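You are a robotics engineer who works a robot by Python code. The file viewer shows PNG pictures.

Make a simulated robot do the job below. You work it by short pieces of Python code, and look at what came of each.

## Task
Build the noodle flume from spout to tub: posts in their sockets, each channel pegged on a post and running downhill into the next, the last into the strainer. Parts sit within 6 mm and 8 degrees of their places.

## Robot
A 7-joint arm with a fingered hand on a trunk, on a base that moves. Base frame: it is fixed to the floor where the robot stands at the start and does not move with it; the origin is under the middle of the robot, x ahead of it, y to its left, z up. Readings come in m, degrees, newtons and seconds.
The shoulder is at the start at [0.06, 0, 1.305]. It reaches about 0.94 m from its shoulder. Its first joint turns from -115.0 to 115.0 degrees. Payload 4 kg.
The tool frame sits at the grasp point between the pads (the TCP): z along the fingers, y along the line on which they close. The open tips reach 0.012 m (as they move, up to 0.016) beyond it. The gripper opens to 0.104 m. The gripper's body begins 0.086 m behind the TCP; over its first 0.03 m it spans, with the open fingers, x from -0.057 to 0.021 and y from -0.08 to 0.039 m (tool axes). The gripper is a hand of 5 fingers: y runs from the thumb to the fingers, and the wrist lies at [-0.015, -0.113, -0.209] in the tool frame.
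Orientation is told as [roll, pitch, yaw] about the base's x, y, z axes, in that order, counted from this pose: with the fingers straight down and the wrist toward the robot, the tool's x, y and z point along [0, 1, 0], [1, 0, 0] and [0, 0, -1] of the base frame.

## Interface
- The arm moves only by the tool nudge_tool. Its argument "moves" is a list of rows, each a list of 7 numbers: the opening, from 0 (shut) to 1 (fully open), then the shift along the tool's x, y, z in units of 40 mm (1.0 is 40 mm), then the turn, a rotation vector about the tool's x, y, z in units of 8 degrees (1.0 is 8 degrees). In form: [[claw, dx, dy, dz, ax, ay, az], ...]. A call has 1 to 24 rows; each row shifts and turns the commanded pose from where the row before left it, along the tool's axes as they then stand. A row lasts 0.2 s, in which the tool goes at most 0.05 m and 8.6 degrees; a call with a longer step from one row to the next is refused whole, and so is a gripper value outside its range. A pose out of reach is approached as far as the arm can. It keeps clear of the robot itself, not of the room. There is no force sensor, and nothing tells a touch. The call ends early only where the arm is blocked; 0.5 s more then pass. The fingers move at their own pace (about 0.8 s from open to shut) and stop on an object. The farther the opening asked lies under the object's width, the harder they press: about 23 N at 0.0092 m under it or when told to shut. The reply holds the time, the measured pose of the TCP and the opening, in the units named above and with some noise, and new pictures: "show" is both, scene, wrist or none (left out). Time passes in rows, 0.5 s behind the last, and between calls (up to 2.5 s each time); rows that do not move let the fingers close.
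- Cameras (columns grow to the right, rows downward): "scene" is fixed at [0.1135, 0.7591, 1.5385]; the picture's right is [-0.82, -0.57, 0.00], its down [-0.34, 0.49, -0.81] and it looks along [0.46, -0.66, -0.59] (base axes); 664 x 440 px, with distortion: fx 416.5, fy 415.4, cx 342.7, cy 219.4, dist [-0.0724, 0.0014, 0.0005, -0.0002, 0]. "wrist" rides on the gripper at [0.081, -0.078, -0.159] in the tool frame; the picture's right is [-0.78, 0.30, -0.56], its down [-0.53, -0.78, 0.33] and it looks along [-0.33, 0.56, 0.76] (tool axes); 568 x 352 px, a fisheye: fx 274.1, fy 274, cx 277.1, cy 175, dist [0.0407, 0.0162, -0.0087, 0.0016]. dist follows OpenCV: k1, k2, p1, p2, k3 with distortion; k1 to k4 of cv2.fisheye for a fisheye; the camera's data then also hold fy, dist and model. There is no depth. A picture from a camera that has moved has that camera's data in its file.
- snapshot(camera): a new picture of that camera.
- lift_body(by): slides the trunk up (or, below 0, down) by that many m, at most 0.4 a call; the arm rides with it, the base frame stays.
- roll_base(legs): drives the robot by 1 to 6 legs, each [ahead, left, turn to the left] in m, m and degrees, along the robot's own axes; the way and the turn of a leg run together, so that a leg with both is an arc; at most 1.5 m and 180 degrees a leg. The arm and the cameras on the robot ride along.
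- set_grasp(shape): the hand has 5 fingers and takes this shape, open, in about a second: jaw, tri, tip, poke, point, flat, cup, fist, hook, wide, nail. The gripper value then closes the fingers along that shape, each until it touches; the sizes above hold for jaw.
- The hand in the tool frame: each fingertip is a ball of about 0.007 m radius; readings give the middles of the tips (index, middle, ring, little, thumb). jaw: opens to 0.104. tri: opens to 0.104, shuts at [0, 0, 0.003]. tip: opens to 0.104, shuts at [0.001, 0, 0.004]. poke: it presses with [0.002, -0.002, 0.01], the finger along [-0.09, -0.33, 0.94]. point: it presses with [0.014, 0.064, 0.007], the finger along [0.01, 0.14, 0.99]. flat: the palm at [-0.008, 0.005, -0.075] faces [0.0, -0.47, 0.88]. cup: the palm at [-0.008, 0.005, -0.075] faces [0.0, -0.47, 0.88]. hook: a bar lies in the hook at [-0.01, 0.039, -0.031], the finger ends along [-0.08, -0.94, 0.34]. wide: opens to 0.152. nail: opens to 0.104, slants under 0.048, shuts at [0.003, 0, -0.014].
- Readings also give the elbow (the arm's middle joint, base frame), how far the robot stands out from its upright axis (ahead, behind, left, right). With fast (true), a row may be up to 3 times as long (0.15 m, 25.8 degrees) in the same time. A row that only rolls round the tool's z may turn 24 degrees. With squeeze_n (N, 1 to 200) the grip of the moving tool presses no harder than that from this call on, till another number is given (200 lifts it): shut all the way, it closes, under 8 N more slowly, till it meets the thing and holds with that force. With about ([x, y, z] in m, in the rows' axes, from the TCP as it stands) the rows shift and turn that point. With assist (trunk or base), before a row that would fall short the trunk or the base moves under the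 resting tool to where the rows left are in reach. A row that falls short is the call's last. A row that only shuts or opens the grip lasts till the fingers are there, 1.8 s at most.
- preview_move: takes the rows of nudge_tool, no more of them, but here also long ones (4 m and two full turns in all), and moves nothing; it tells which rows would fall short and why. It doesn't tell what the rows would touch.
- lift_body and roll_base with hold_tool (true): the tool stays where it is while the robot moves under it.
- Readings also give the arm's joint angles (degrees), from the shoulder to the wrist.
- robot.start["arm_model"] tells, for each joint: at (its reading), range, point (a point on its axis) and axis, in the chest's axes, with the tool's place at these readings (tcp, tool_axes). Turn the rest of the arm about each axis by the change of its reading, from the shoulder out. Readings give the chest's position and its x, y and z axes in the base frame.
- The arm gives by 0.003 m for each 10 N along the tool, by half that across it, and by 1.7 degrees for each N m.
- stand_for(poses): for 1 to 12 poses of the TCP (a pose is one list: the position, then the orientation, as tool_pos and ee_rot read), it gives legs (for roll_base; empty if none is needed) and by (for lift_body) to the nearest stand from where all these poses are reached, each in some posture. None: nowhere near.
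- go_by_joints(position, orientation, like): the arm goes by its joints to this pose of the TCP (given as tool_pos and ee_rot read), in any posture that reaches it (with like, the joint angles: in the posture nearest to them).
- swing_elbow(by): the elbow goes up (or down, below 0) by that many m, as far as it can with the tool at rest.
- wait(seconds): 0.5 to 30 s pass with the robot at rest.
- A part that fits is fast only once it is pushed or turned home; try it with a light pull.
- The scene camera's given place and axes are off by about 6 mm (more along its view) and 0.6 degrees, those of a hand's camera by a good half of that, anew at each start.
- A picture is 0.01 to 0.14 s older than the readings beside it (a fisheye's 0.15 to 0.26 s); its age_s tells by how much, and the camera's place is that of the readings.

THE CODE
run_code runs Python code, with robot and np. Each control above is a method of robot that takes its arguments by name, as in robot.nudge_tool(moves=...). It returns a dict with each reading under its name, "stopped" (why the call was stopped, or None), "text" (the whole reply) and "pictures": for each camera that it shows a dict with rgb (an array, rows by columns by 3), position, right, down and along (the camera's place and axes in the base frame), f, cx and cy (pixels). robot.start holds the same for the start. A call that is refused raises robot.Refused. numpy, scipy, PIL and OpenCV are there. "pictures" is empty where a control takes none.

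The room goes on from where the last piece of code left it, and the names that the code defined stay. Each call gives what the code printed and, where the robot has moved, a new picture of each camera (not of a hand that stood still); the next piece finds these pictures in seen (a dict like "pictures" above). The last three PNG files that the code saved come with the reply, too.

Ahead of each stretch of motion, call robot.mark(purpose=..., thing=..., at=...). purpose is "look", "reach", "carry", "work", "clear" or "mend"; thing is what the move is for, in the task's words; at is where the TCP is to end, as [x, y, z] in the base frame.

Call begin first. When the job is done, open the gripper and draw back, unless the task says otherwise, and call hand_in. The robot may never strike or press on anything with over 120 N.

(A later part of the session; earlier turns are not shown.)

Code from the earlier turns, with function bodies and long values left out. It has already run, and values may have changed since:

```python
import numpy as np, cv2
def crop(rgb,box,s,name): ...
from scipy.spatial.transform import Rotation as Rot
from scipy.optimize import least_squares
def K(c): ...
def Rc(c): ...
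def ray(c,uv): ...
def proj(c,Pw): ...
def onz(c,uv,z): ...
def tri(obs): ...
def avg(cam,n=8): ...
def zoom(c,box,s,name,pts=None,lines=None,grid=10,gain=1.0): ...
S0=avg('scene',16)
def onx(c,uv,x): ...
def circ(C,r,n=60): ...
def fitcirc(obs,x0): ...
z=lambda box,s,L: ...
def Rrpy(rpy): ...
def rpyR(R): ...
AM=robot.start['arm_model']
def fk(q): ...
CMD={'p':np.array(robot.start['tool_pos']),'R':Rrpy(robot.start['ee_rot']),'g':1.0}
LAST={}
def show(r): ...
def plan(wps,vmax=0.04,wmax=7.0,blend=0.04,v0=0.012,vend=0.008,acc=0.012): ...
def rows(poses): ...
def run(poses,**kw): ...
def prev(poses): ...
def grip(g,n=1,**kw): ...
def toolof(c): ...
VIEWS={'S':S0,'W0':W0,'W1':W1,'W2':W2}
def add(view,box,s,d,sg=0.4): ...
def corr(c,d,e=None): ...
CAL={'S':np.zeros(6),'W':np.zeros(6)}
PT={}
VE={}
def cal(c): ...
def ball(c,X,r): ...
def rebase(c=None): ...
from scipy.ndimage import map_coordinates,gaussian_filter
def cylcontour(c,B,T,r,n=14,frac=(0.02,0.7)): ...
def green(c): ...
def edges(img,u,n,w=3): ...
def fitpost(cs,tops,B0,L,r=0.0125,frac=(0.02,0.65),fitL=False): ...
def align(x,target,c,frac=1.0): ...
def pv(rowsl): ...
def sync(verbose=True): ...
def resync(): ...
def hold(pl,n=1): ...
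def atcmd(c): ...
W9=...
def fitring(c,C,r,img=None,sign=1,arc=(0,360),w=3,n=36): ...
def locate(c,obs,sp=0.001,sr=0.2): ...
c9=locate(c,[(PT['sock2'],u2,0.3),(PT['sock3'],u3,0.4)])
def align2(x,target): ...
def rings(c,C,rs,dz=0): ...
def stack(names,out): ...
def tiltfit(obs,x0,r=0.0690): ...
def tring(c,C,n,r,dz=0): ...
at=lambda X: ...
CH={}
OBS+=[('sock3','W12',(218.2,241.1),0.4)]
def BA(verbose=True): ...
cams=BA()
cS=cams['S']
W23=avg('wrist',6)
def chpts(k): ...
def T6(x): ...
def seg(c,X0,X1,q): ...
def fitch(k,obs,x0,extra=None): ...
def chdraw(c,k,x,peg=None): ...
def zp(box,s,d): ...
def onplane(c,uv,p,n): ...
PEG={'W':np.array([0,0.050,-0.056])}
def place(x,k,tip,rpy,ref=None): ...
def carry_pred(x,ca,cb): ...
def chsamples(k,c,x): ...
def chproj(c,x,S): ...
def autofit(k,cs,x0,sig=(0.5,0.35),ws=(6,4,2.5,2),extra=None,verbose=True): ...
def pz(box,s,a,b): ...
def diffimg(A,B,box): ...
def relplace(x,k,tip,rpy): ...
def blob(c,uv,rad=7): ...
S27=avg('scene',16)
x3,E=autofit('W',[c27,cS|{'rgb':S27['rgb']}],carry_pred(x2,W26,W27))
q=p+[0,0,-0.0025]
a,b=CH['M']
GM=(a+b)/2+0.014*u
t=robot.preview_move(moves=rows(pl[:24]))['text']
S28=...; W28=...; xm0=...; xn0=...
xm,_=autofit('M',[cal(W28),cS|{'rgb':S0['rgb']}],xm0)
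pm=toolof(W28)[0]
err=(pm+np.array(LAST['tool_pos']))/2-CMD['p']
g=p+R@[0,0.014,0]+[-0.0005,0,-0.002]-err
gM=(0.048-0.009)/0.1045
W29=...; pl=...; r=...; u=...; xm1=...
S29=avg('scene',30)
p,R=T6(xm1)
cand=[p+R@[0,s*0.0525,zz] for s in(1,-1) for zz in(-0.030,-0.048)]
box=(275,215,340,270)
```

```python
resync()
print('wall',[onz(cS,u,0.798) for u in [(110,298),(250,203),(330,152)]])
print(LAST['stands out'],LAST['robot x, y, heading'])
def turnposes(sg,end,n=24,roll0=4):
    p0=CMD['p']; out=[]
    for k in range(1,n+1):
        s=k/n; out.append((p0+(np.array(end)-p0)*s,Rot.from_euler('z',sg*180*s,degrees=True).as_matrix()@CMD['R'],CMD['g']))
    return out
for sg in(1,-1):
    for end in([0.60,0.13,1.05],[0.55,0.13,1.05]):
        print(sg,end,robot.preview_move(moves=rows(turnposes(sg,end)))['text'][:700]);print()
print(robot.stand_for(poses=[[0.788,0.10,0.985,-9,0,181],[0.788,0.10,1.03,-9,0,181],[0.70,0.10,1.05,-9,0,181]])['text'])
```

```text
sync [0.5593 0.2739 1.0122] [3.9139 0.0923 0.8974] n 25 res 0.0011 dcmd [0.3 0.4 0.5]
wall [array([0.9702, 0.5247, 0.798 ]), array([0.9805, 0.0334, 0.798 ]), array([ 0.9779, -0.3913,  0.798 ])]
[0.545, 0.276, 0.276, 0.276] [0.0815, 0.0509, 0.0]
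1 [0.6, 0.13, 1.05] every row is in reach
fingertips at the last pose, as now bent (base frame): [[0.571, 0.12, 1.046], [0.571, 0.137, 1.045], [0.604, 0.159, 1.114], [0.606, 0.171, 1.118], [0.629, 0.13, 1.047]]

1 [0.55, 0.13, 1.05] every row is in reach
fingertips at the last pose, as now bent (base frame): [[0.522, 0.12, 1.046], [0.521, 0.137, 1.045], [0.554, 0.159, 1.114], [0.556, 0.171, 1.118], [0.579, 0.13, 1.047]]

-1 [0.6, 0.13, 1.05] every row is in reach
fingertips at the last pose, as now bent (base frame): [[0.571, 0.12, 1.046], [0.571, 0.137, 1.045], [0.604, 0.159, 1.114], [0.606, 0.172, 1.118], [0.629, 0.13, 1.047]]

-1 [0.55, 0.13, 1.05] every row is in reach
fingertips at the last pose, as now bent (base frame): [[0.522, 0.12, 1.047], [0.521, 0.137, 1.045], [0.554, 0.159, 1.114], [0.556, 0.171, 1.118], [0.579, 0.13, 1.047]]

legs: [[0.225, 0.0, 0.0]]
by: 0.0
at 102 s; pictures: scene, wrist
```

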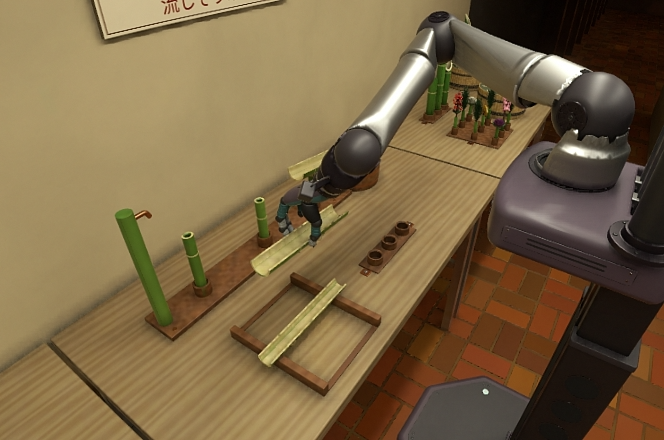

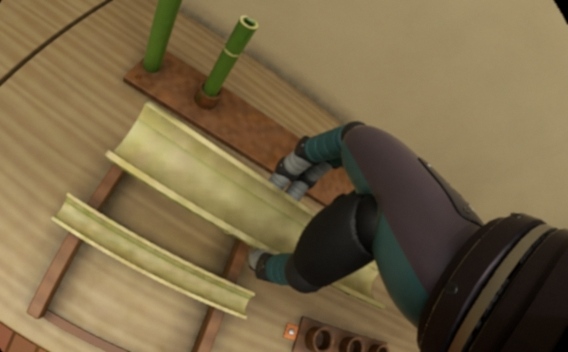

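```python
RNG=np.array(AM['range'])
def ik(p,R,q0,chest,wmid=0.02):
    def res(q):
        P_,R_,pts=fk(q); m=(q-RNG.mean(1))/(RNG[:,1]-RNG[:,0])*2
        return np.r_[(P_+chest-p)*1000,Rot.from_matrix(R_@R.T).as_rotvec(degrees=True)*5,(q-q0)*0.02,m**3*wmid*20]
    r=least_squares(res,np.clip(q0,RNG[:,0]+.1,RNG[:,1]-.1),bounds=(RNG[:,0],RNG[:,1])); return r.x,np.abs(r.fun[:6]).max()
q=np.array(LAST['joint angles']); chest=np.array(LAST['chest position'])
for sg in(1,-1):
    qq=q.copy()
    for i,(p,R,g) in enumerate(turnposes(sg,[0.58,0.11,1.05])):
        qq,e=ik(p,R,qq,chest)
        if i%6==5: print(sg,i,np.round(qq),round(e,2),np.round(fk(qq)[2][3]+chest,2))
    Rf=Rot.from_euler('xyz',[9,0,0.8],degrees=True).as_matrix()@Rrpy([0,0,180])
    for bx in(0.10,0.13,0.16,0.2):
        q2=qq.copy()
        for s in np.linspace(0,1,6): q2,e=ik(np.array([0.58+bx,0.11,1.05])*(1-s)+s*np.array([0.788,0.10,0.98]),Rf,q2,chest+[bx,0,0])
        print('   base+',bx,np.round(q2),round(e,2),'elbow',np.round(fk(q2)[2][3]+chest+[bx,0,0],2),'wrist',np.round(fk(q2)[2][5]+chest+[bx,0,0],3))
# chest's front lower corner and base front
print(onx(cS,(490,240),0.22),onx(cS,(490,240),0.26))
zoom(S29,(400,130,664,440),3,'a.png',gain=1.8,grid=20)
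```

```text
1 5 [  36.   69.   60.  114.   69.  -22. -130.] 0.01 [ 0.41 -0.14  1.43]
1 11 [  10.   51.   18.   97.   35.   42. -116.] 0.0 [0.41 0.   1.52]
1 17 [   8.   58.   19.   79.   10.   72. -134.] 0.0 [0.44 0.01 1.49]
1 23 [   5.   60.   23.   74.  -15.   87. -159.] 0.0 [0.44 0.03 1.48]
   base+ 0.1 [   7.   86.   36.   33.  -25.  102. -172.] 0.01 elbow [0.59 0.01 1.33] wrist [0.902 0.084 1.189]
   base+ 0.13 [  10.   80.   32.   47.  -20.   94. -171.] 0.0 elbow [ 0.61 -0.    1.36] wrist [0.902 0.084 1.189]
   base+ 0.16 [  12.   76.   32.   58.  -20.   89. -169.] 0.0 elbow [ 0.63 -0.02  1.39] wrist [0.902 0.084 1.189]
   base+ 0.2 [  15.   72.   33.   70.  -20.   82. -167.] 0.0 elbow [ 0.66 -0.04  1.41] wrist [0.902 0.084 1.189]
-1 5 [ 15.  83.  72. 109.  64. -96. -39.] 0.0 [ 0.48 -0.04  1.35]
-1 11 [  11.   78.   67.   95.   91. -103.   -9.] 0.0 [ 0.48 -0.01  1.38]
-1 17 [  13.   75.   61.   81.  116. -102.   14.] 0.0 [ 0.47 -0.02  1.39]
-1 23 [ 22.  75.  59.  74. 136. -97.  39.] 0.0 [ 0.45 -0.07  1.4 ]
   base+ 0.1 [  12.   92.   61.   33.  132. -106.   14.] 0.0 elbow [ 0.58 -0.02  1.29] wrist [0.902 0.084 1.189]
   base+ 0.13 [  18.   89.   61.   47.  133. -101.   19.] 0.0 elbow [ 0.6  -0.06  1.31] wrist [0.902 0.084 1.189]
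   base+ 0.16 [ 23.  87.  61.  58. 133. -97.  24.] 0.0 elbow [ 0.62 -0.08  1.32] wrist [0.902 0.084 1.189]
   base+ 0.2 [ 28.  85.  61.  70. 133. -92.  28.] 0.0 elbow [ 0.65 -0.11  1.34] wrist [0.902 0.084 1.189]
[0.22   0.1687 1.0899] [ 0.26   -0.0494  0.9242]
at 102 s; pictures: a.png
```

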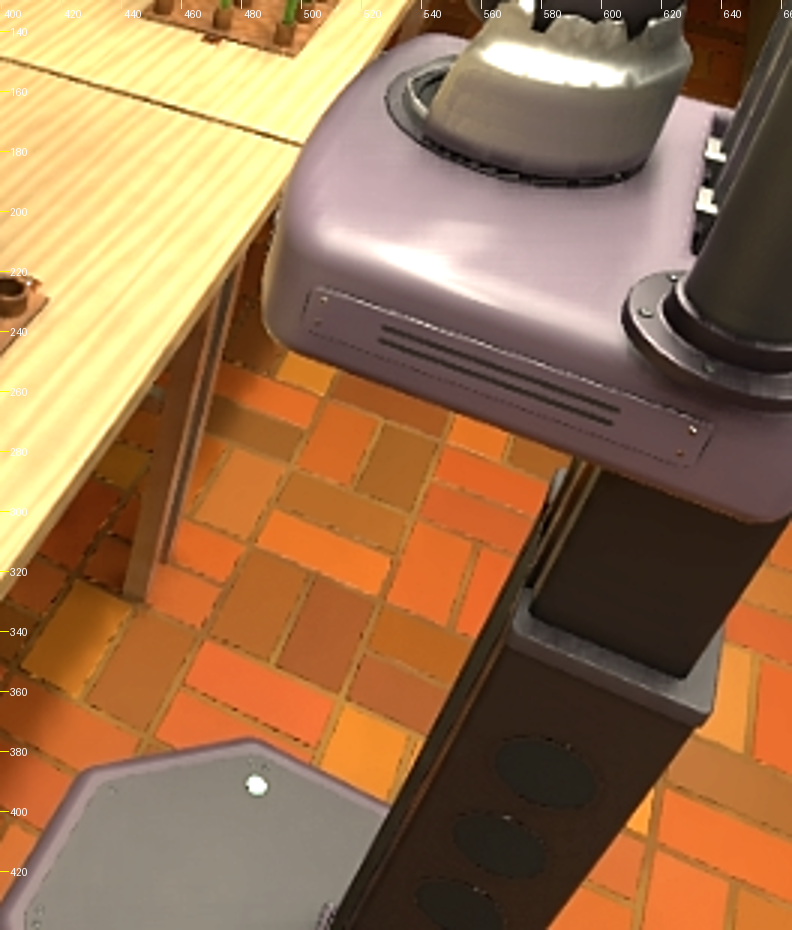

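```python
st=np.array([3,6]+[8.1]*20+[6,3]); s_=np.cumsum(st)/st.sum()
r0=rpyR(CMD['R']); p0=CMD['p'].copy(); end=np.array([0.565,0.097,1.04]); pl=[]
for s in s_:
    pl.append((p0+(end-p0)*s,Rrpy([r0[0]+(-9.5-r0[0])*s,r0[1]*(1-s),r0[2]+(-179.7-r0[2])*s]),CMD['g']))
t=robot.preview_move(moves=rows(pl))['text']; print(t)
if 'every row' in t:
    r=run(pl); print(r['fingertips'],r['stands out'])
    W30=avg('wrist',6); S30=avg('scene',16)
    u=proj(cS,CMD['p'])[0].astype(int)
    zoom(S30,(u[0]-70,u[1]-80,u[0]+70,u[1]+45),9,'b.png',gain=1.2)
```

```text
every row is in reach
fingertips at the last pose, as now bent (base frame): [[0.536, 0.088, 1.034], [0.536, 0.105, 1.037], [0.569, 0.11, 1.109], [0.571, 0.121, 1.116], [0.594, 0.097, 1.037]]
t 107.8 stopped None pos [0.5643, 0.0946, 1.0396] rot [-9.4, -0.1, -179.8] w 0.0435 | cmd [0.565 0.097 1.04 ] [  -9.5    0.  -179.7]
  q [32.6, 77.7, 64.4, 79.1, 137.4, -93.1, 31.8] elbow [0.4291, -0.1318, 1.3807] chest [0.0833, 0.0503, 1.3053]
[[0.0085, 0.0294, 0.004], [-0.0089, 0.0287, 0.0047], [-0.0257, -0.0038, -0.0663], [-0.0377, -0.0059, -0.071], [-0.0001, -0.0293, 0.0035]] [0.664, 0.276, 0.276, 0.276]
at 108 s; pictures: scene, wrist, b.png
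```

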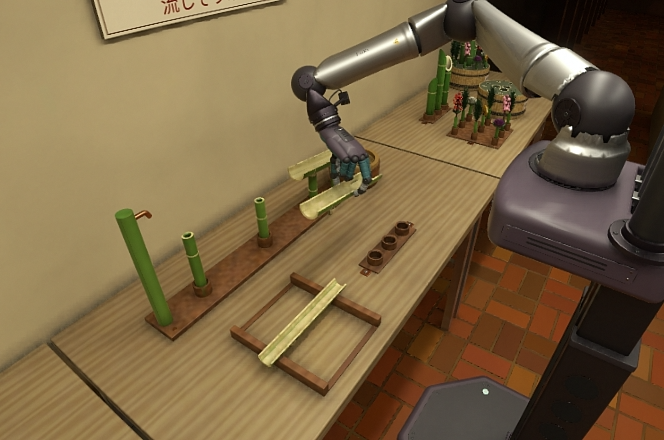

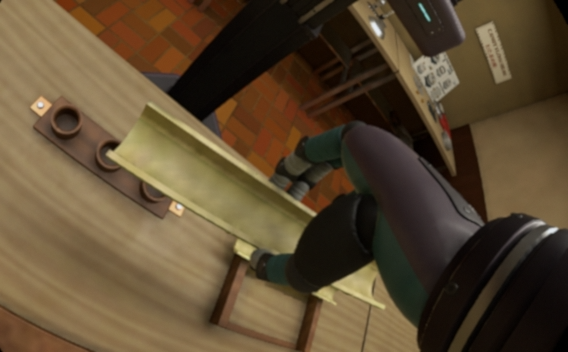

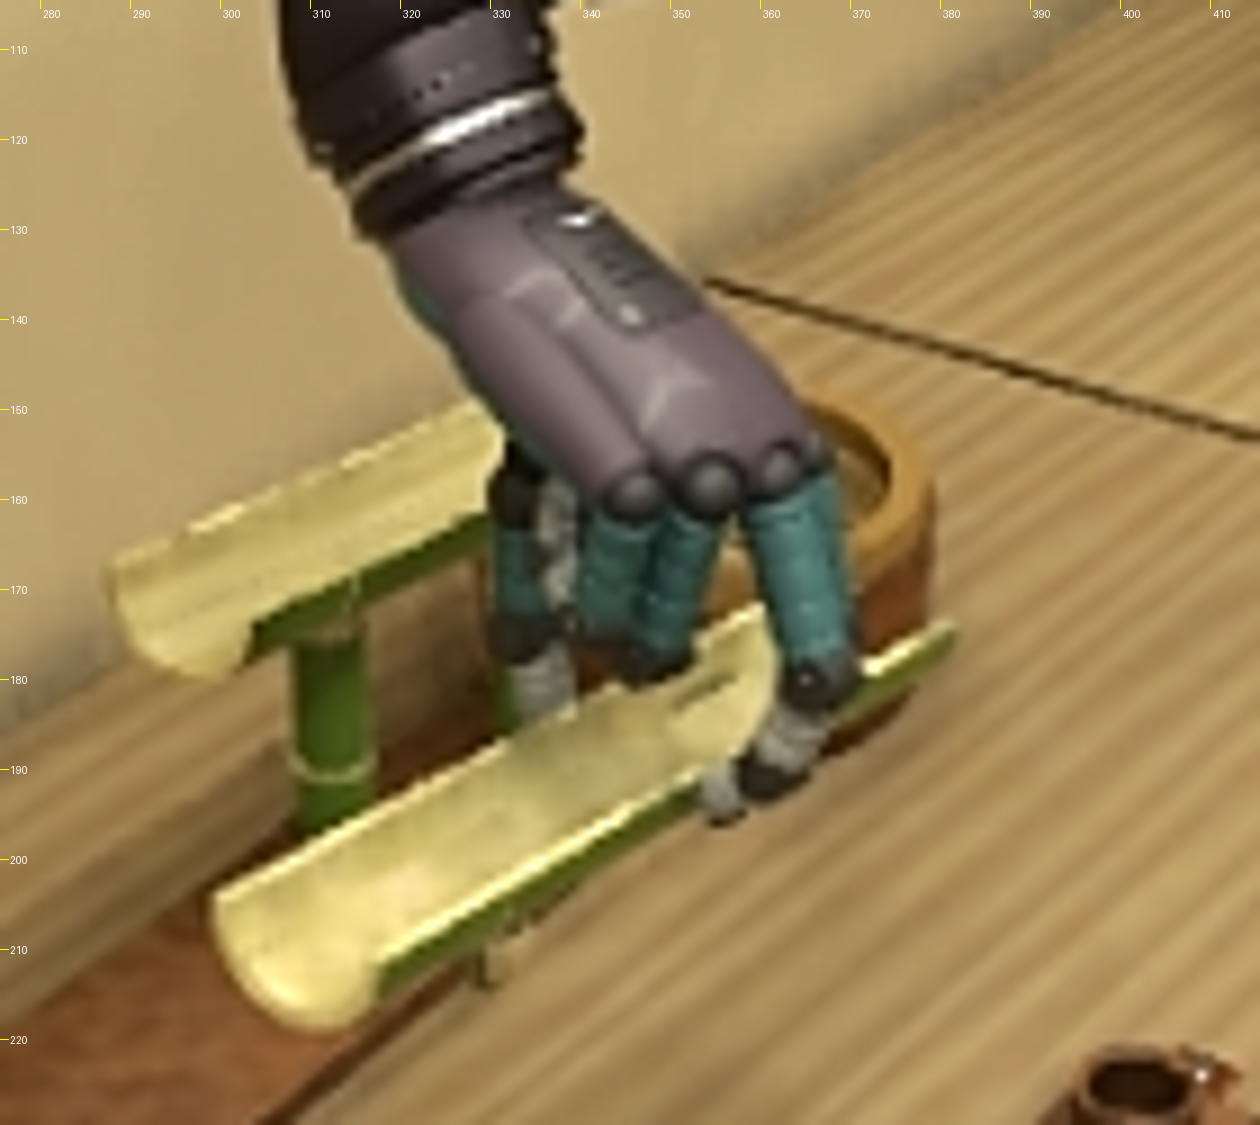

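```python
def wallviz(c,box,s,name):
    L=[proj(c,np.c_[np.full(40,x_),np.linspace(-0.4,0.7,40),np.full(40,0.799)]) for x_ in(0.96,0.98,1.0)]
    zoom(c,box,s,name,lines=L,gain=1.3,grid=20)
wallviz(c9|{'rgb':W9['rgb']},(60,0,300,190),3,'/tmp/1.png')
wallviz(cams['W8'],(180,0,400,190),3,'/tmp/2.png')
stack(['/tmp/1.png','/tmp/2.png'],'a.png')
wallviz(cS|{'rgb':S0['rgb']},(180,130,360,270),6,'b.png')
pt,Rt=toolof(W30); wc=pt+Rt@[-0.015,-0.113,-0.209]; print(wc)
zoom(S30,(275,50,365,140),10,'c.png',gain=1.5,lines=[ball(cS,wc,r_) for r_ in(0.04,0.05,0.068)])
```

```text
[0.6801 0.0775 1.2483]
at 108 s; pictures: a.png, b.png, c.png
```

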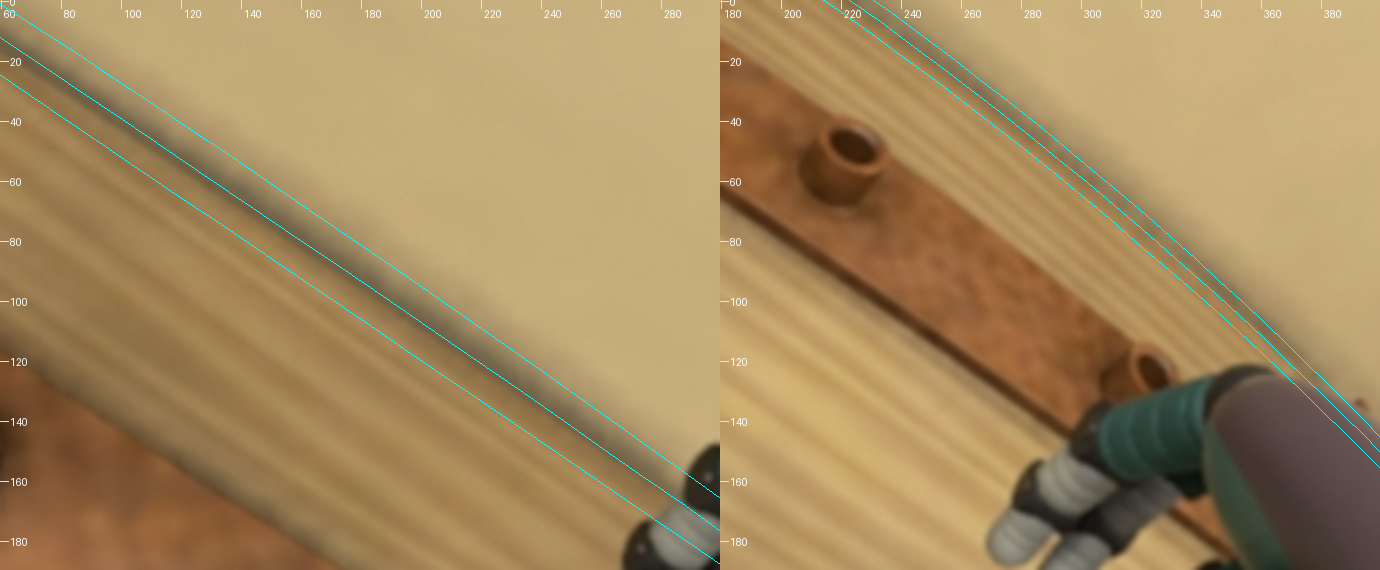

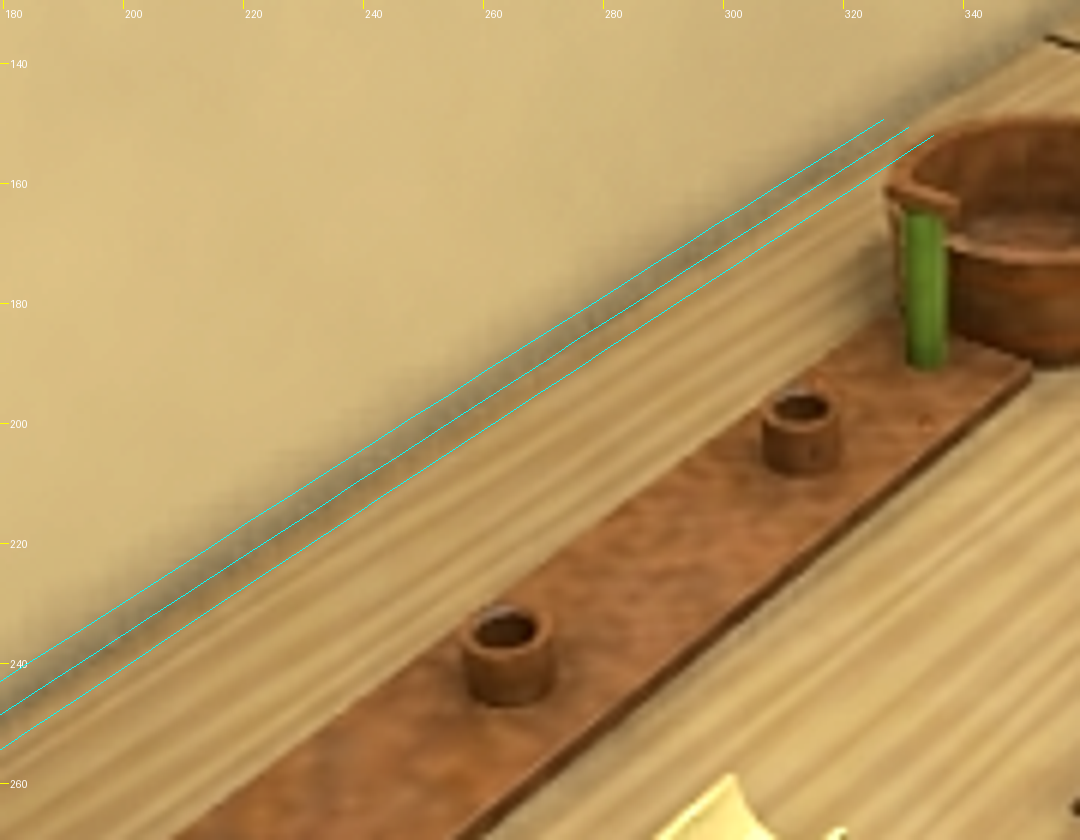

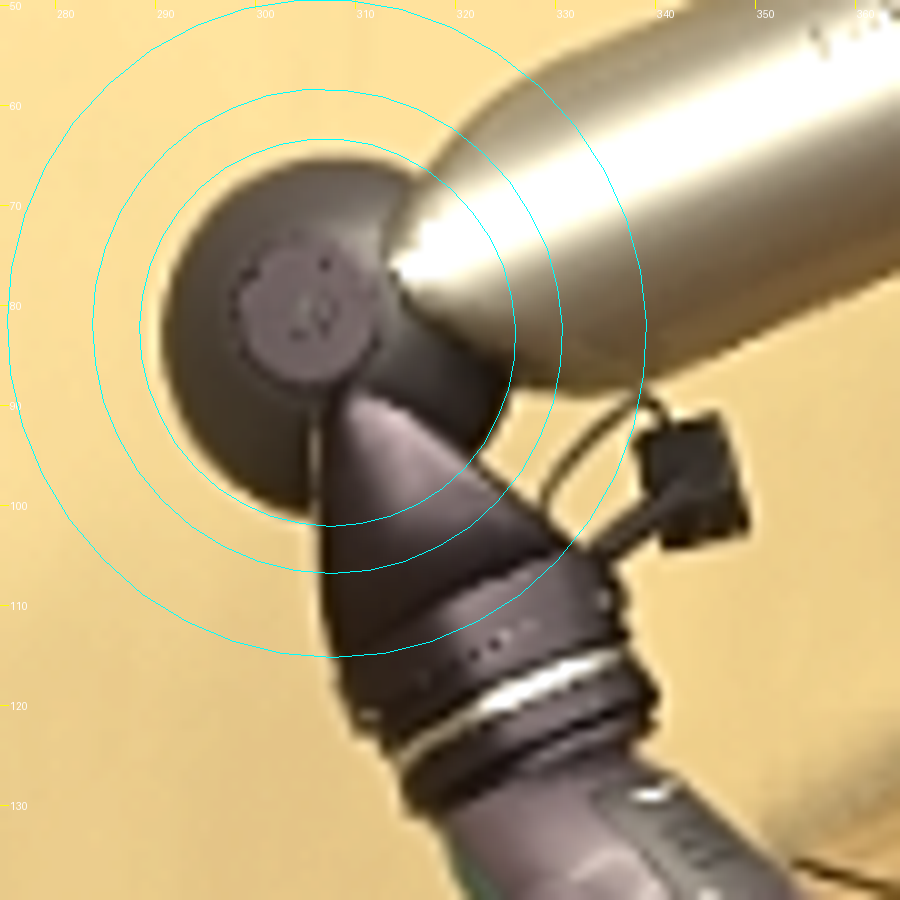

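```python
xp=carry_pred(xm1,W29,W30); p,R=T6(xp); R=R@np.diag([-1,-1,1.]); xp=np.r_[p,Rot.from_matrix(R).as_euler('xyz',degrees=True)]; print(xp)
xm2,E=autofit('M',[cal(W30),cS|{'rgb':S30['rgb']}],xp)
p,R=T6(xm2); print('peg',[R.T@(onplane(cS,uv,p,R[:,0])-p) for uv in [(329.6,212),(329.6,214)]])
PEG['M']=np.array([0,0.0525,-0.048])
r=robot.roll_base(legs=[[0.15,0,0]]); show(r); print(r['robot x, y, heading'],r['stands out'])
resync()
W31=avg('wrist',8); S31=avg('scene',16)
xm3,E=autofit('M',[cal(W31),cS|{'rgb':S31['rgb']}],carry_pred(xm2,W30,W31))
pn,Rn=place(xm3,'M',PT['top2']+[0,0,0.015],[7.3,0,0.75],ref=toolof(W31)); print(pn,rpyR(Rn))
pl=plan([([pn[0],pn[1],CMD['p'][2]-0.003],Rn,None),(pn,None,None,0.008)],vmax=0.018,v0=0.006,vend=0.004,blend=0.015)
prev(pl)
zoom(W31,(80,70,420,340),4,'a.png',grid=20,pts=E[0],lines=chdraw(cal(W31),'M',xm3))
u=proj(cS,xm3[:3])[0].astype(int)
zoom(S31,(u[0]-60,u[1]-45,u[0]+60,u[1]+45),10,'b.png',gain=1.2,lines=chdraw(cS,'M',xm3))
```

```text
[0.5662 0.1083 1.0434 7.9967 0.7399 0.8551]
ch [0.5645 0.108  1.0409 8.5121 0.7868 0.6016] sd [0.11 0.16 0.17 0.12 0.37 0.09] n [66, 67] mad 0.92
peg [array([-0.    ,  0.0518, -0.041 ]), array([ 0.    ,  0.0514, -0.0462])]
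t 109.7 stopped None pos [0.7157, 0.0974, 1.0387] rot [-9.4, -0.3, -179.7] w 0.0435 | cmd [0.565 0.097 1.04 ] [  -9.5    0.  -179.7]
  q [32.4, 77.8, 64.4, 79.0, 137.4, -93.1, 31.9] elbow [0.5814, -0.133, 1.3782] chest [0.2349, 0.0499, 1.3064]
[0.2296, 0.049, 0.1] [0.665, 0.276, 0.276, 0.276]
sync [0.7159 0.0971 1.0391] [ -9.4267  -0.086  179.6499] n 10 res 0.0011 dcmd [150.9   0.1  -0.9]
ch [ 0.7161  0.1096  1.0401  8.0491 -0.0269  0.3755] sd [0.09 0.16 0.16 0.11 0.28 0.07] n [65, 73] mad 0.62
[0.7889 0.0948 1.0098] [  -8.7088   -0.1933 -179.4508]
8 rows: every row is in reach
fingertips at the last pose, as now bent (base frame): [[0.76, 0.088, 1.005], [0.76, 0.105, 1.007], [0.793, 0.111, 1.079], [0.795, 0.122, 1.085], [0.818, 0.097, 1.007]]
at 110 s; pictures: scene, wrist, a.png, b.png
```

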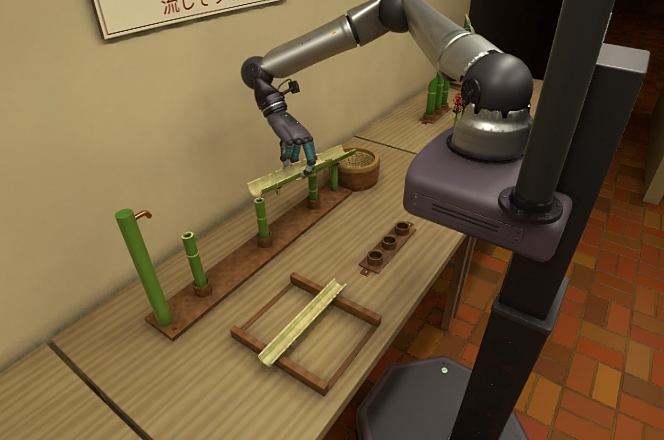

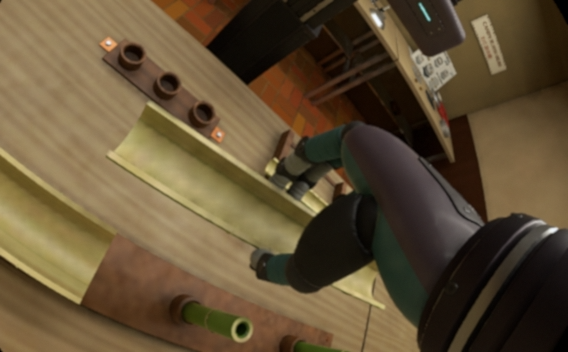

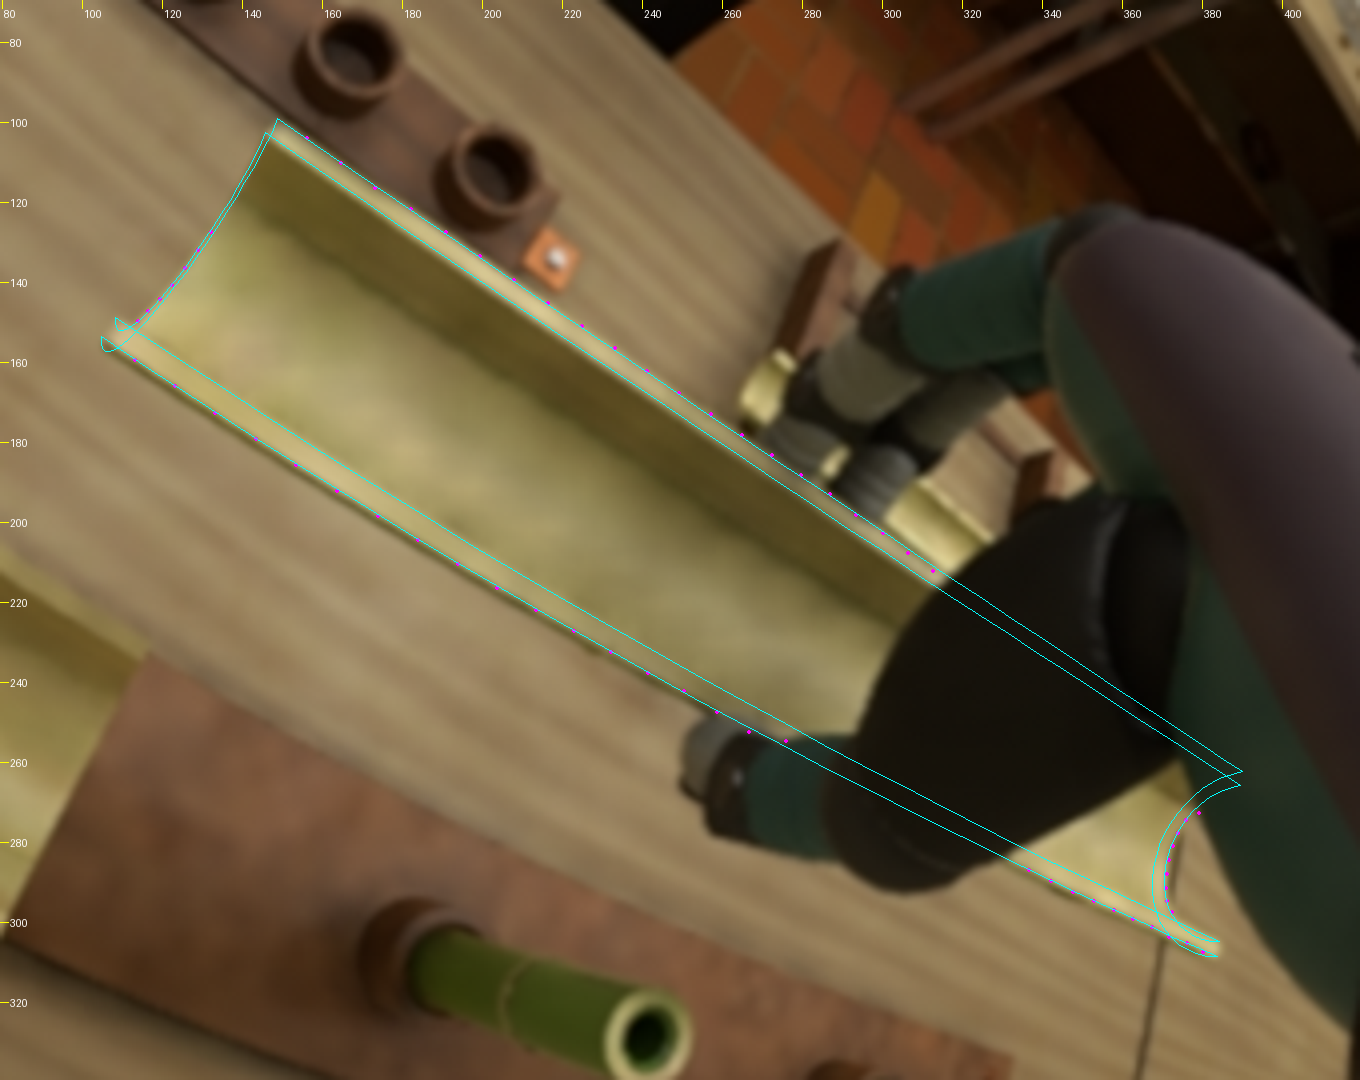

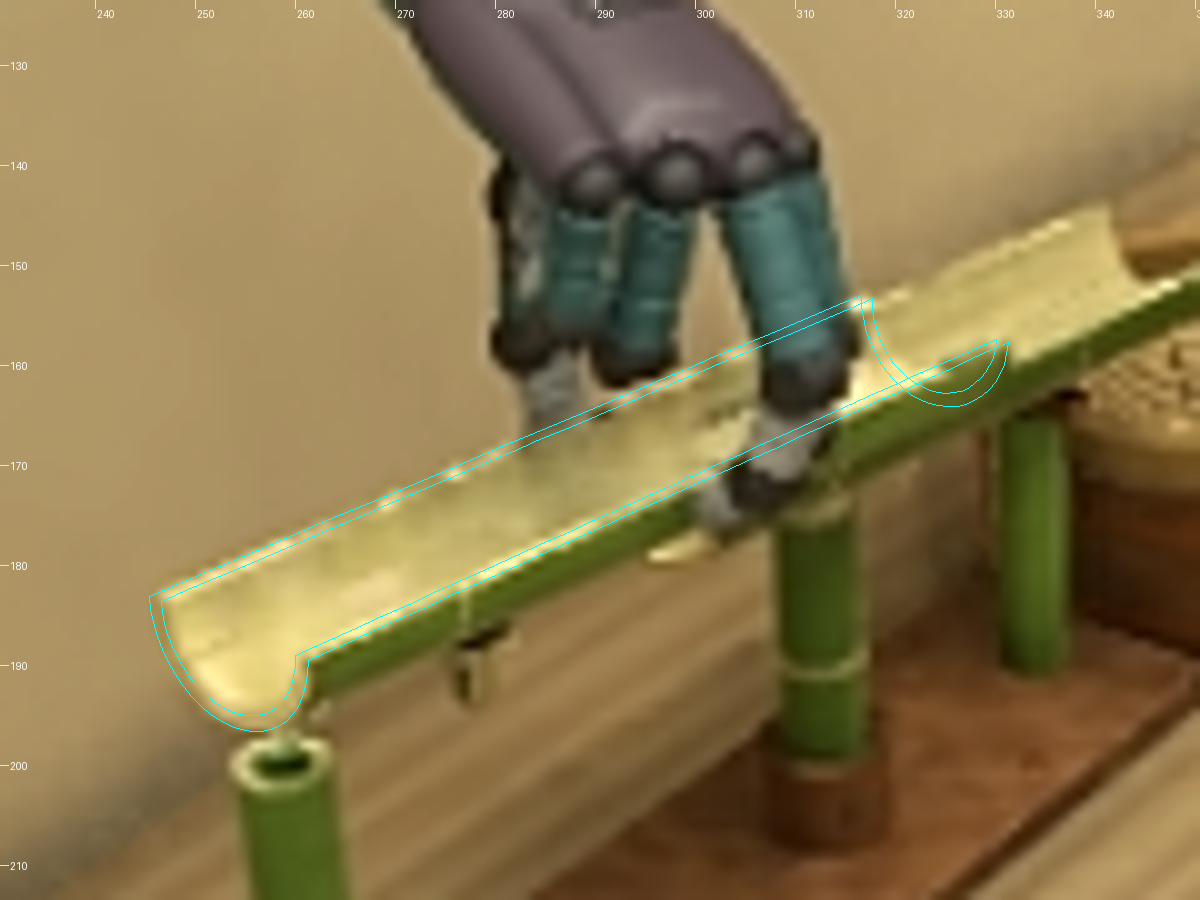

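```python
def sync(verbose=True):
    tl=np.array(LAST['fingertips']); A=[];B=[]; Rg=Rrpy(LAST['ee_rot'])
    for dw in ([0,0,0],[-0.15,0,0.05],[-0.1,0.2,0.05],[-0.1,-0.2,0.05],[0,0,0.15],[-0.05,0,0.1],[0.1,0,0.1]):
        d=list(map(float,Rg.T@np.array(dw)/0.04)); X,t=pv([[CMD['g']]+d+[0,0,0]])
        if X is None or 'every row' not in t: continue
        A.append(tl+np.array(d)*0.04);B.append(X)
    A=np.vstack(A);B=np.vstack(B); R,_=Rot.align_vectors(B-B.mean(0),A-A.mean(0)); R=R.as_matrix(); p=B.mean(0)-R@A.mean(0)
    if verbose: print('sync',p,rpyR(R),'n',len(A),'res',np.abs(A@R.T+p-B).max().round(4),'dcmd',np.round((p-CMD['p'])*1000,1))
    return p,R
resync()
c=cal(W31); ut,sh=fitring(c,PT['top2'],0.0085,sign=-1,w=4); print(ut,sh,pz((80,70),4,648,1036))
def bright(c,uv,rad=4):
    f=c['rgb'].astype(float); g=gaussian_filter(f[...,2]/(f[...,0]+5),0.7); x0,y0=int(round(uv[0])),int(round(uv[1]))
    w=g[y0-rad:y0+rad+1,x0-rad:x0+rad+1]; wt=np.clip(w-(w.min()+w.max())/2,0,None); Y,X=np.mgrid[y0-rad:y0+rad+1,x0-rad:x0+rad+1]
    return np.array([(X*wt).sum(),(Y*wt).sum()])/wt.sum()
VIEWS['W31']=W31;VIEWS['W30']=W30
new=[('top2','W31',ut,0.5),('screw1','W31',bright(W31,(218,134)),0.5),('screw2','W31',bright(W31,(108,44)),0.5),('screw1','W30',bright(W30,(177,208)),0.5),('screw2','W30',bright(W30,(41,105)),0.5)]
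for o in new: print(o[:3],proj(cal(VIEWS[o[1]]),PT[o[0]])[0])
OBS+=new; cams=BA(False); cS=cams['S']; print(CAL,VE['W31'],VE['W30'],[PT[k] for k in('top1','top2','top3')])
print([np.round(proj(cams[o[1]],PT[o[0]])[0]-o[2],1) for o in new])
xm3,E=autofit('M',[cams['W31'],cS|{'rgb':S31['rgb']}],xm3)
p,R=T6(xm3); print('peg',[R.T@(onplane(cS,uv,p,R[:,0])-p) for uv in [(277.6,191),(277.7,193.5)]])
zoom(diffimg(S31,S28,(270,192,290,205)),(266,180,292,204),24,'a.png',grid=2,pts=proj(cS,[p+R@PEG['M']]))
```

```text
sync [0.7156 0.0972 1.0392] [  -9.5067   -0.0589 -179.8078] n 35 res 0.001 dcmd [-0.3  0.   0.1]
[242.1922 329.4886] [-1.6229  3.369  -0.4507] [241.5 328.5]
('top2', 'W31', array([242.1922, 329.4886])) [243.8151 326.1196]
('screw1', 'W31', array([218.769, 133.978])) [219.4315 133.3378]
('screw2', 'W31', array([108.0649,  42.3439])) [108.8094  41.9426]
('screw1', 'W30', array([178.8827, 205.9928])) [178.2118 206.1167]
('screw2', 'W30', array([ 39.8892, 104.3803])) [ 40.315  104.6171]
{'S': array([ 0.002 ,  0.0009,  0.0021, -0.002 , -0.0045,  0.0029]), 'W': array([-0.0009,  0.0022,  0.0002, -0.003 ,  0.0004,  0.0058])} [-0.0008 -0.     -0.0001  0.0002  0.001   0.0007] [ 0.0003 -0.0001 -0.0004 -0.0005 -0.0011 -0.0004] [array([0.786 , 0.3821, 0.9857]), array([0.789 , 0.1642, 0.9549]), array([ 0.7918, -0.0528,  0.924 ])]
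[array([-0. , -0.3]), array([0.2, 0.1]), array([-0.1,  0.1]), array([-0.5,  0.1]), array([0.2, 0.1])]
ch [ 0.7151  0.1097  1.0407  7.8939 -0.5703  0.361 ] sd [0.08 0.17 0.13 0.09 0.26 0.06] n [66, 73] mad 0.48
peg [array([-0.    ,  0.0524, -0.0396]), array([ 0.    ,  0.052 , -0.0464])]
at 110 s; pictures: scene, wrist, a.png
```

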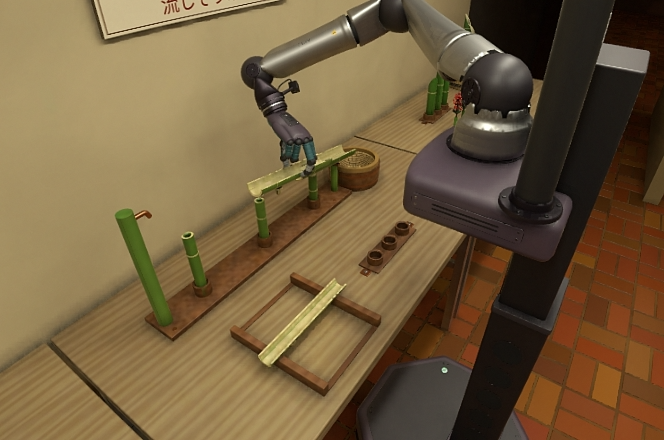

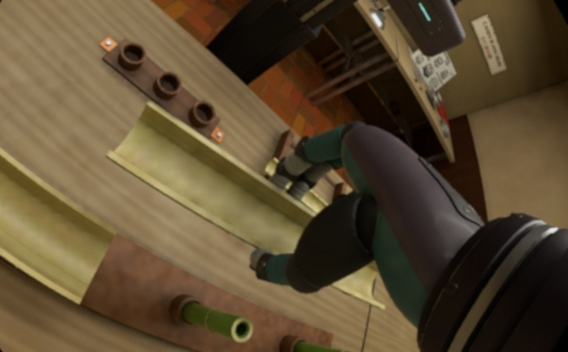

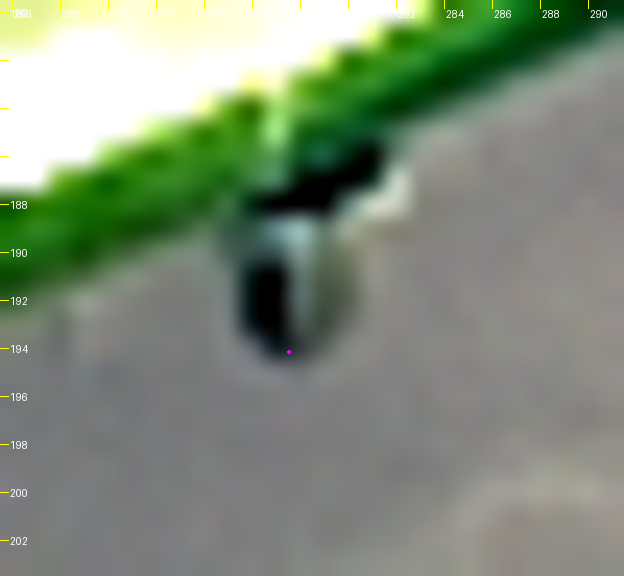

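```python
PEG['M']=np.array([0,0.052,-0.048])
pn,Rn=relplace(xm3,'M',PT['top2']+[0,0,0.006],[7.2,0,0.75]); print(pn,rpyR(Rn))
pl=plan([([pn[0],pn[1],CMD['p'][2]-0.003],Rn,None),(pn,None,None,0.008)],vmax=0.018,v0=0.006,vend=0.003,blend=0.015)
t=robot.preview_move(moves=rows(pl))['text']; print(t)
if 'every row' in t:
    r=run(hold(pl,2)); print(r['fingertips'],r['stands out'])
    W32=avg('wrist',8); S32=avg('scene',24)
    c=cal(W32)
    xm4,E=autofit('M',[c,cS|{'rgb':S32['rgb']}],carry_pred(xm3,W31,W32))
    p,R=T6(xm4); print('tip-top',(p+R@PEG['M']-PT['top2'])*1000)
    zoom(W32,(40,20,420,340),3,'a.png',grid=20,gain=1.2,pts=np.vstack([E[0],proj(c,[PT['screw1'],PT['screw2']])]),lines=chdraw(c,'M',xm4)+rings(c,PT['top2'],(0.0125,))+rings(c,PT['sock2'],(0.02,)))
    box=(246,184,272,208)
    zoom(diffimg(S32,S28,(246,198,272,208)),box,24,'/tmp/1.png',grid=2,pts=proj(cS,[p+R@PEG['M'],PT['top2']]))
    zoom(S32,box,24,'/tmp/2.png',grid=2,gain=1.4)
    stack(['/tmp/1.png','/tmp/2.png'],'b.png')
    zoom(S32,(220,140,360,215),9,'c.png',gain=1.2)
```

```text
[0.7903 0.0941 1.0006] [  -8.8111   -0.6271 -179.4264]
every row is in reach
fingertips at the last pose, as now bent (base frame): [[0.762, 0.087, 0.996], [0.761, 0.104, 0.998], [0.795, 0.109, 1.069], [0.797, 0.12, 1.076], [0.82, 0.095, 0.997]]
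t 112.1 stopped None pos [0.7895, 0.0951, 0.9997] rot [-8.8, -0.5, -179.3] w 0.0437 | cmd [0.7903 0.0941 1.0006] [  -8.81   -0.63 -179.43]
  q [21.9, 85.6, 61.2, 55.5, 134.5, -99.9, 22.8] elbow [0.617, -0.0785, 1.3332] chest [0.235, 0.05, 1.3064]
[[0.0085, 0.0294, 0.004], [-0.0089, 0.0287, 0.0047], [-0.0257, -0.0038, -0.0663], [-0.0377, -0.0059, -0.071], [0.0005, -0.0289, 0.0026]] [0.738, 0.276, 0.276, 0.276]
ch [0.7893 0.1073 1.0017 6.0615 0.7129 0.2222] sd [0.1  0.15 0.16 0.11 0.32 0.07] n [66, 76] mad 0.66
tip-top [-0.4928 -0.1327  4.5712]
at 112 s; pictures: scene, wrist, a.png, b.png, c.png
```

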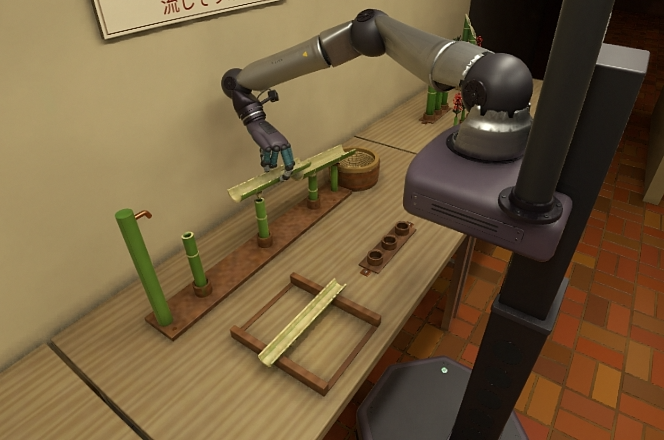

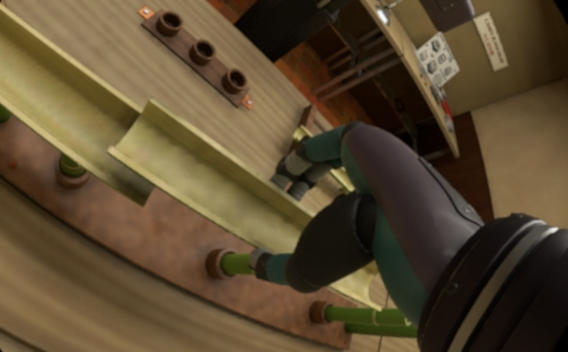

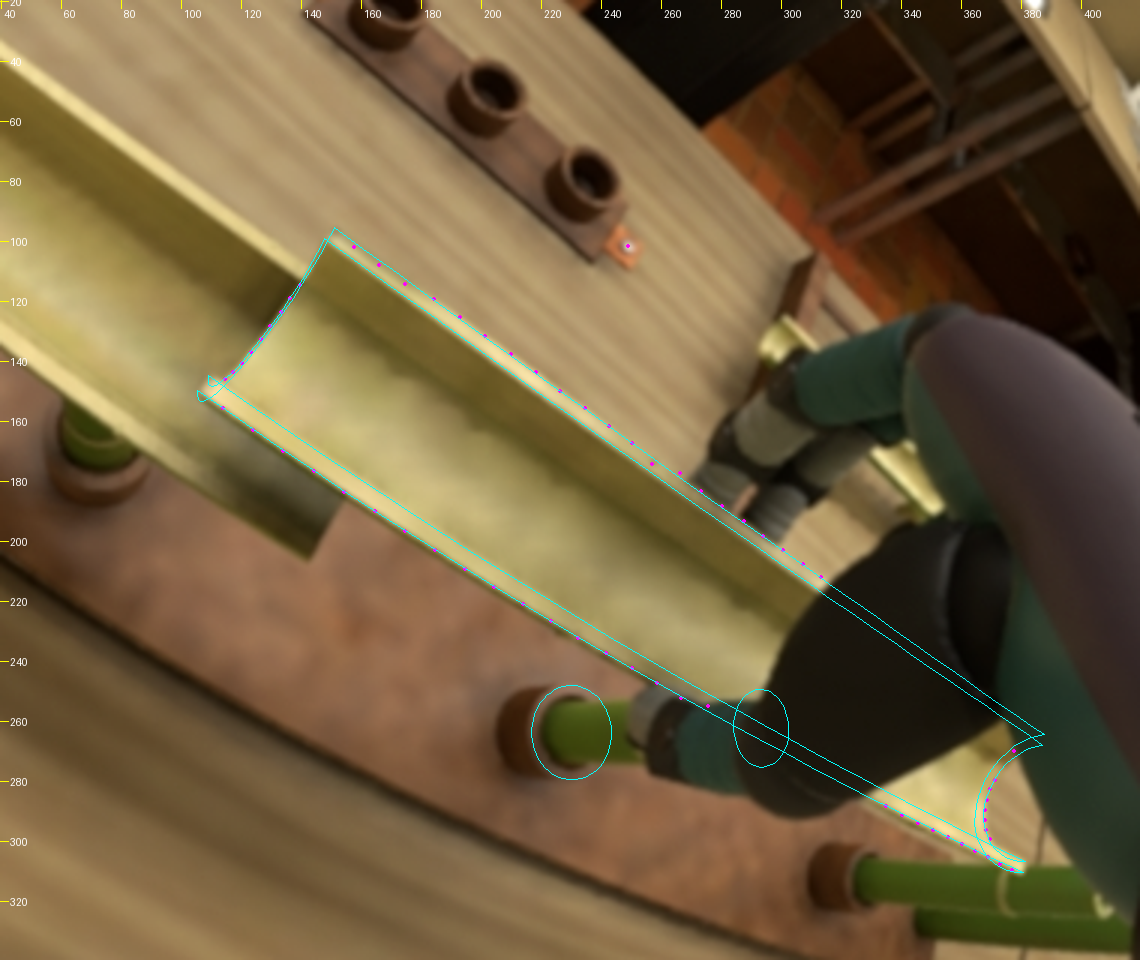

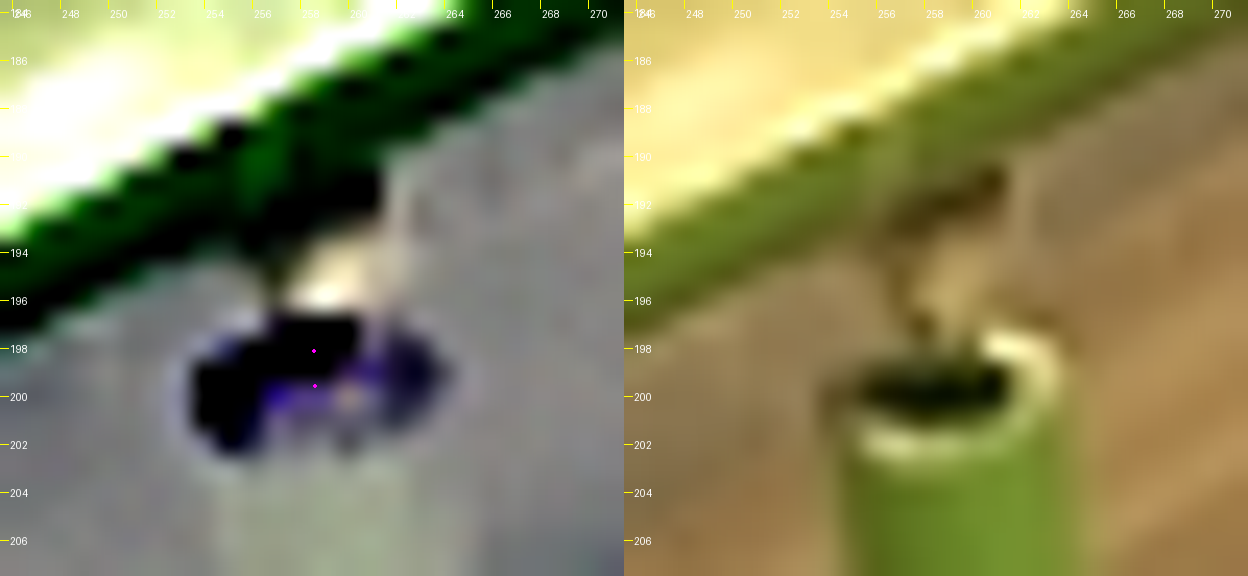

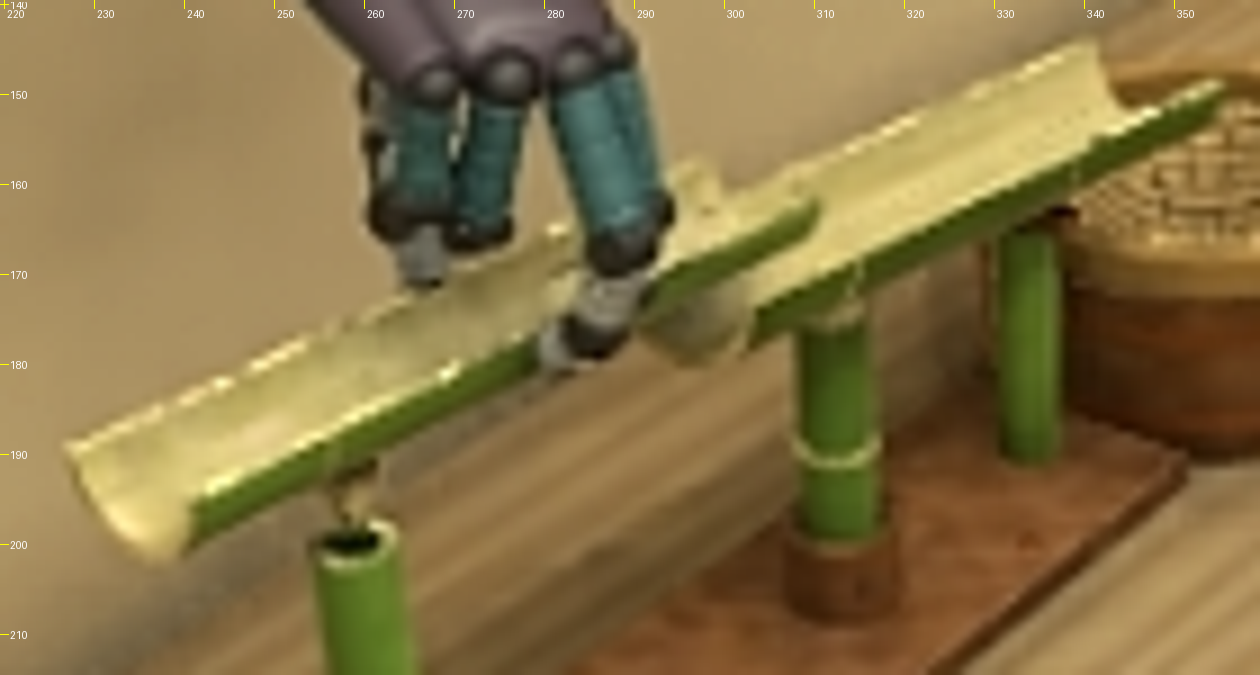

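```python
p1,R1=relplace(xm4,'M',PT['top2']+[0.0003,0.0004,-0.003],[6.6,0.4,0.55]); p2,R2=relplace(xm4,'M',PT['top2']+[0.0003,0.0004,-0.0195],[7.0,0.3,0.65])
pl=plan([(p1,R1,None,0.003),(p2,R2,None,0.005)],vmax=0.006,v0=0.003,vend=0.002,blend=0.002); print(len(pl))
r=run(hold(pl,2)); print(r['fingertips'])
W33=avg('wrist',8); S33=avg('scene',24); c=cal(W33)
xm5,E=autofit('M',[c,cS|{'rgb':S33['rgb']}],carry_pred(xm4,W32,W33))
p,R=T6(xm5); print('tip-top',(p+R@PEG['M']-PT['top2'])*1000)
zoom(W33,(0,0,420,352),3,'a.png',grid=20,gain=1.2,lines=chdraw(c,'M',xm5))
zoom(S33,(220,140,360,215),9,'c.png',gain=1.2)
```

```text
7
t 114.0 stopped None pos [0.7905, 0.0948, 0.9744] rot [-9.5, -0.5, -179.2] w 0.0437 | cmd [0.7914 0.0939 0.9754] [  -9.75   -0.21 -179.  ]
  q [21.2, 88.2, 60.5, 53.3, 133.6, -98.6, 20.9] elbow [0.6189, -0.0734, 1.3183] chest [0.2349, 0.05, 1.3064]
[[0.0085, 0.0294, 0.004], [-0.0089, 0.0287, 0.0047], [-0.0257, -0.0038, -0.0663], [-0.0377, -0.0059, -0.071], [-0.0005, -0.0291, 0.0028]]
ch [ 0.7909  0.1067  0.9779  7.0665 -0.2974  0.6836] sd [0.11 0.16 0.19 0.13 0.32 0.07] n [67, 70] mad 0.76
tip-top [  1.3731   0.0208 -18.2058]
at 114 s; pictures: scene, wrist, a.png, c.png
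```

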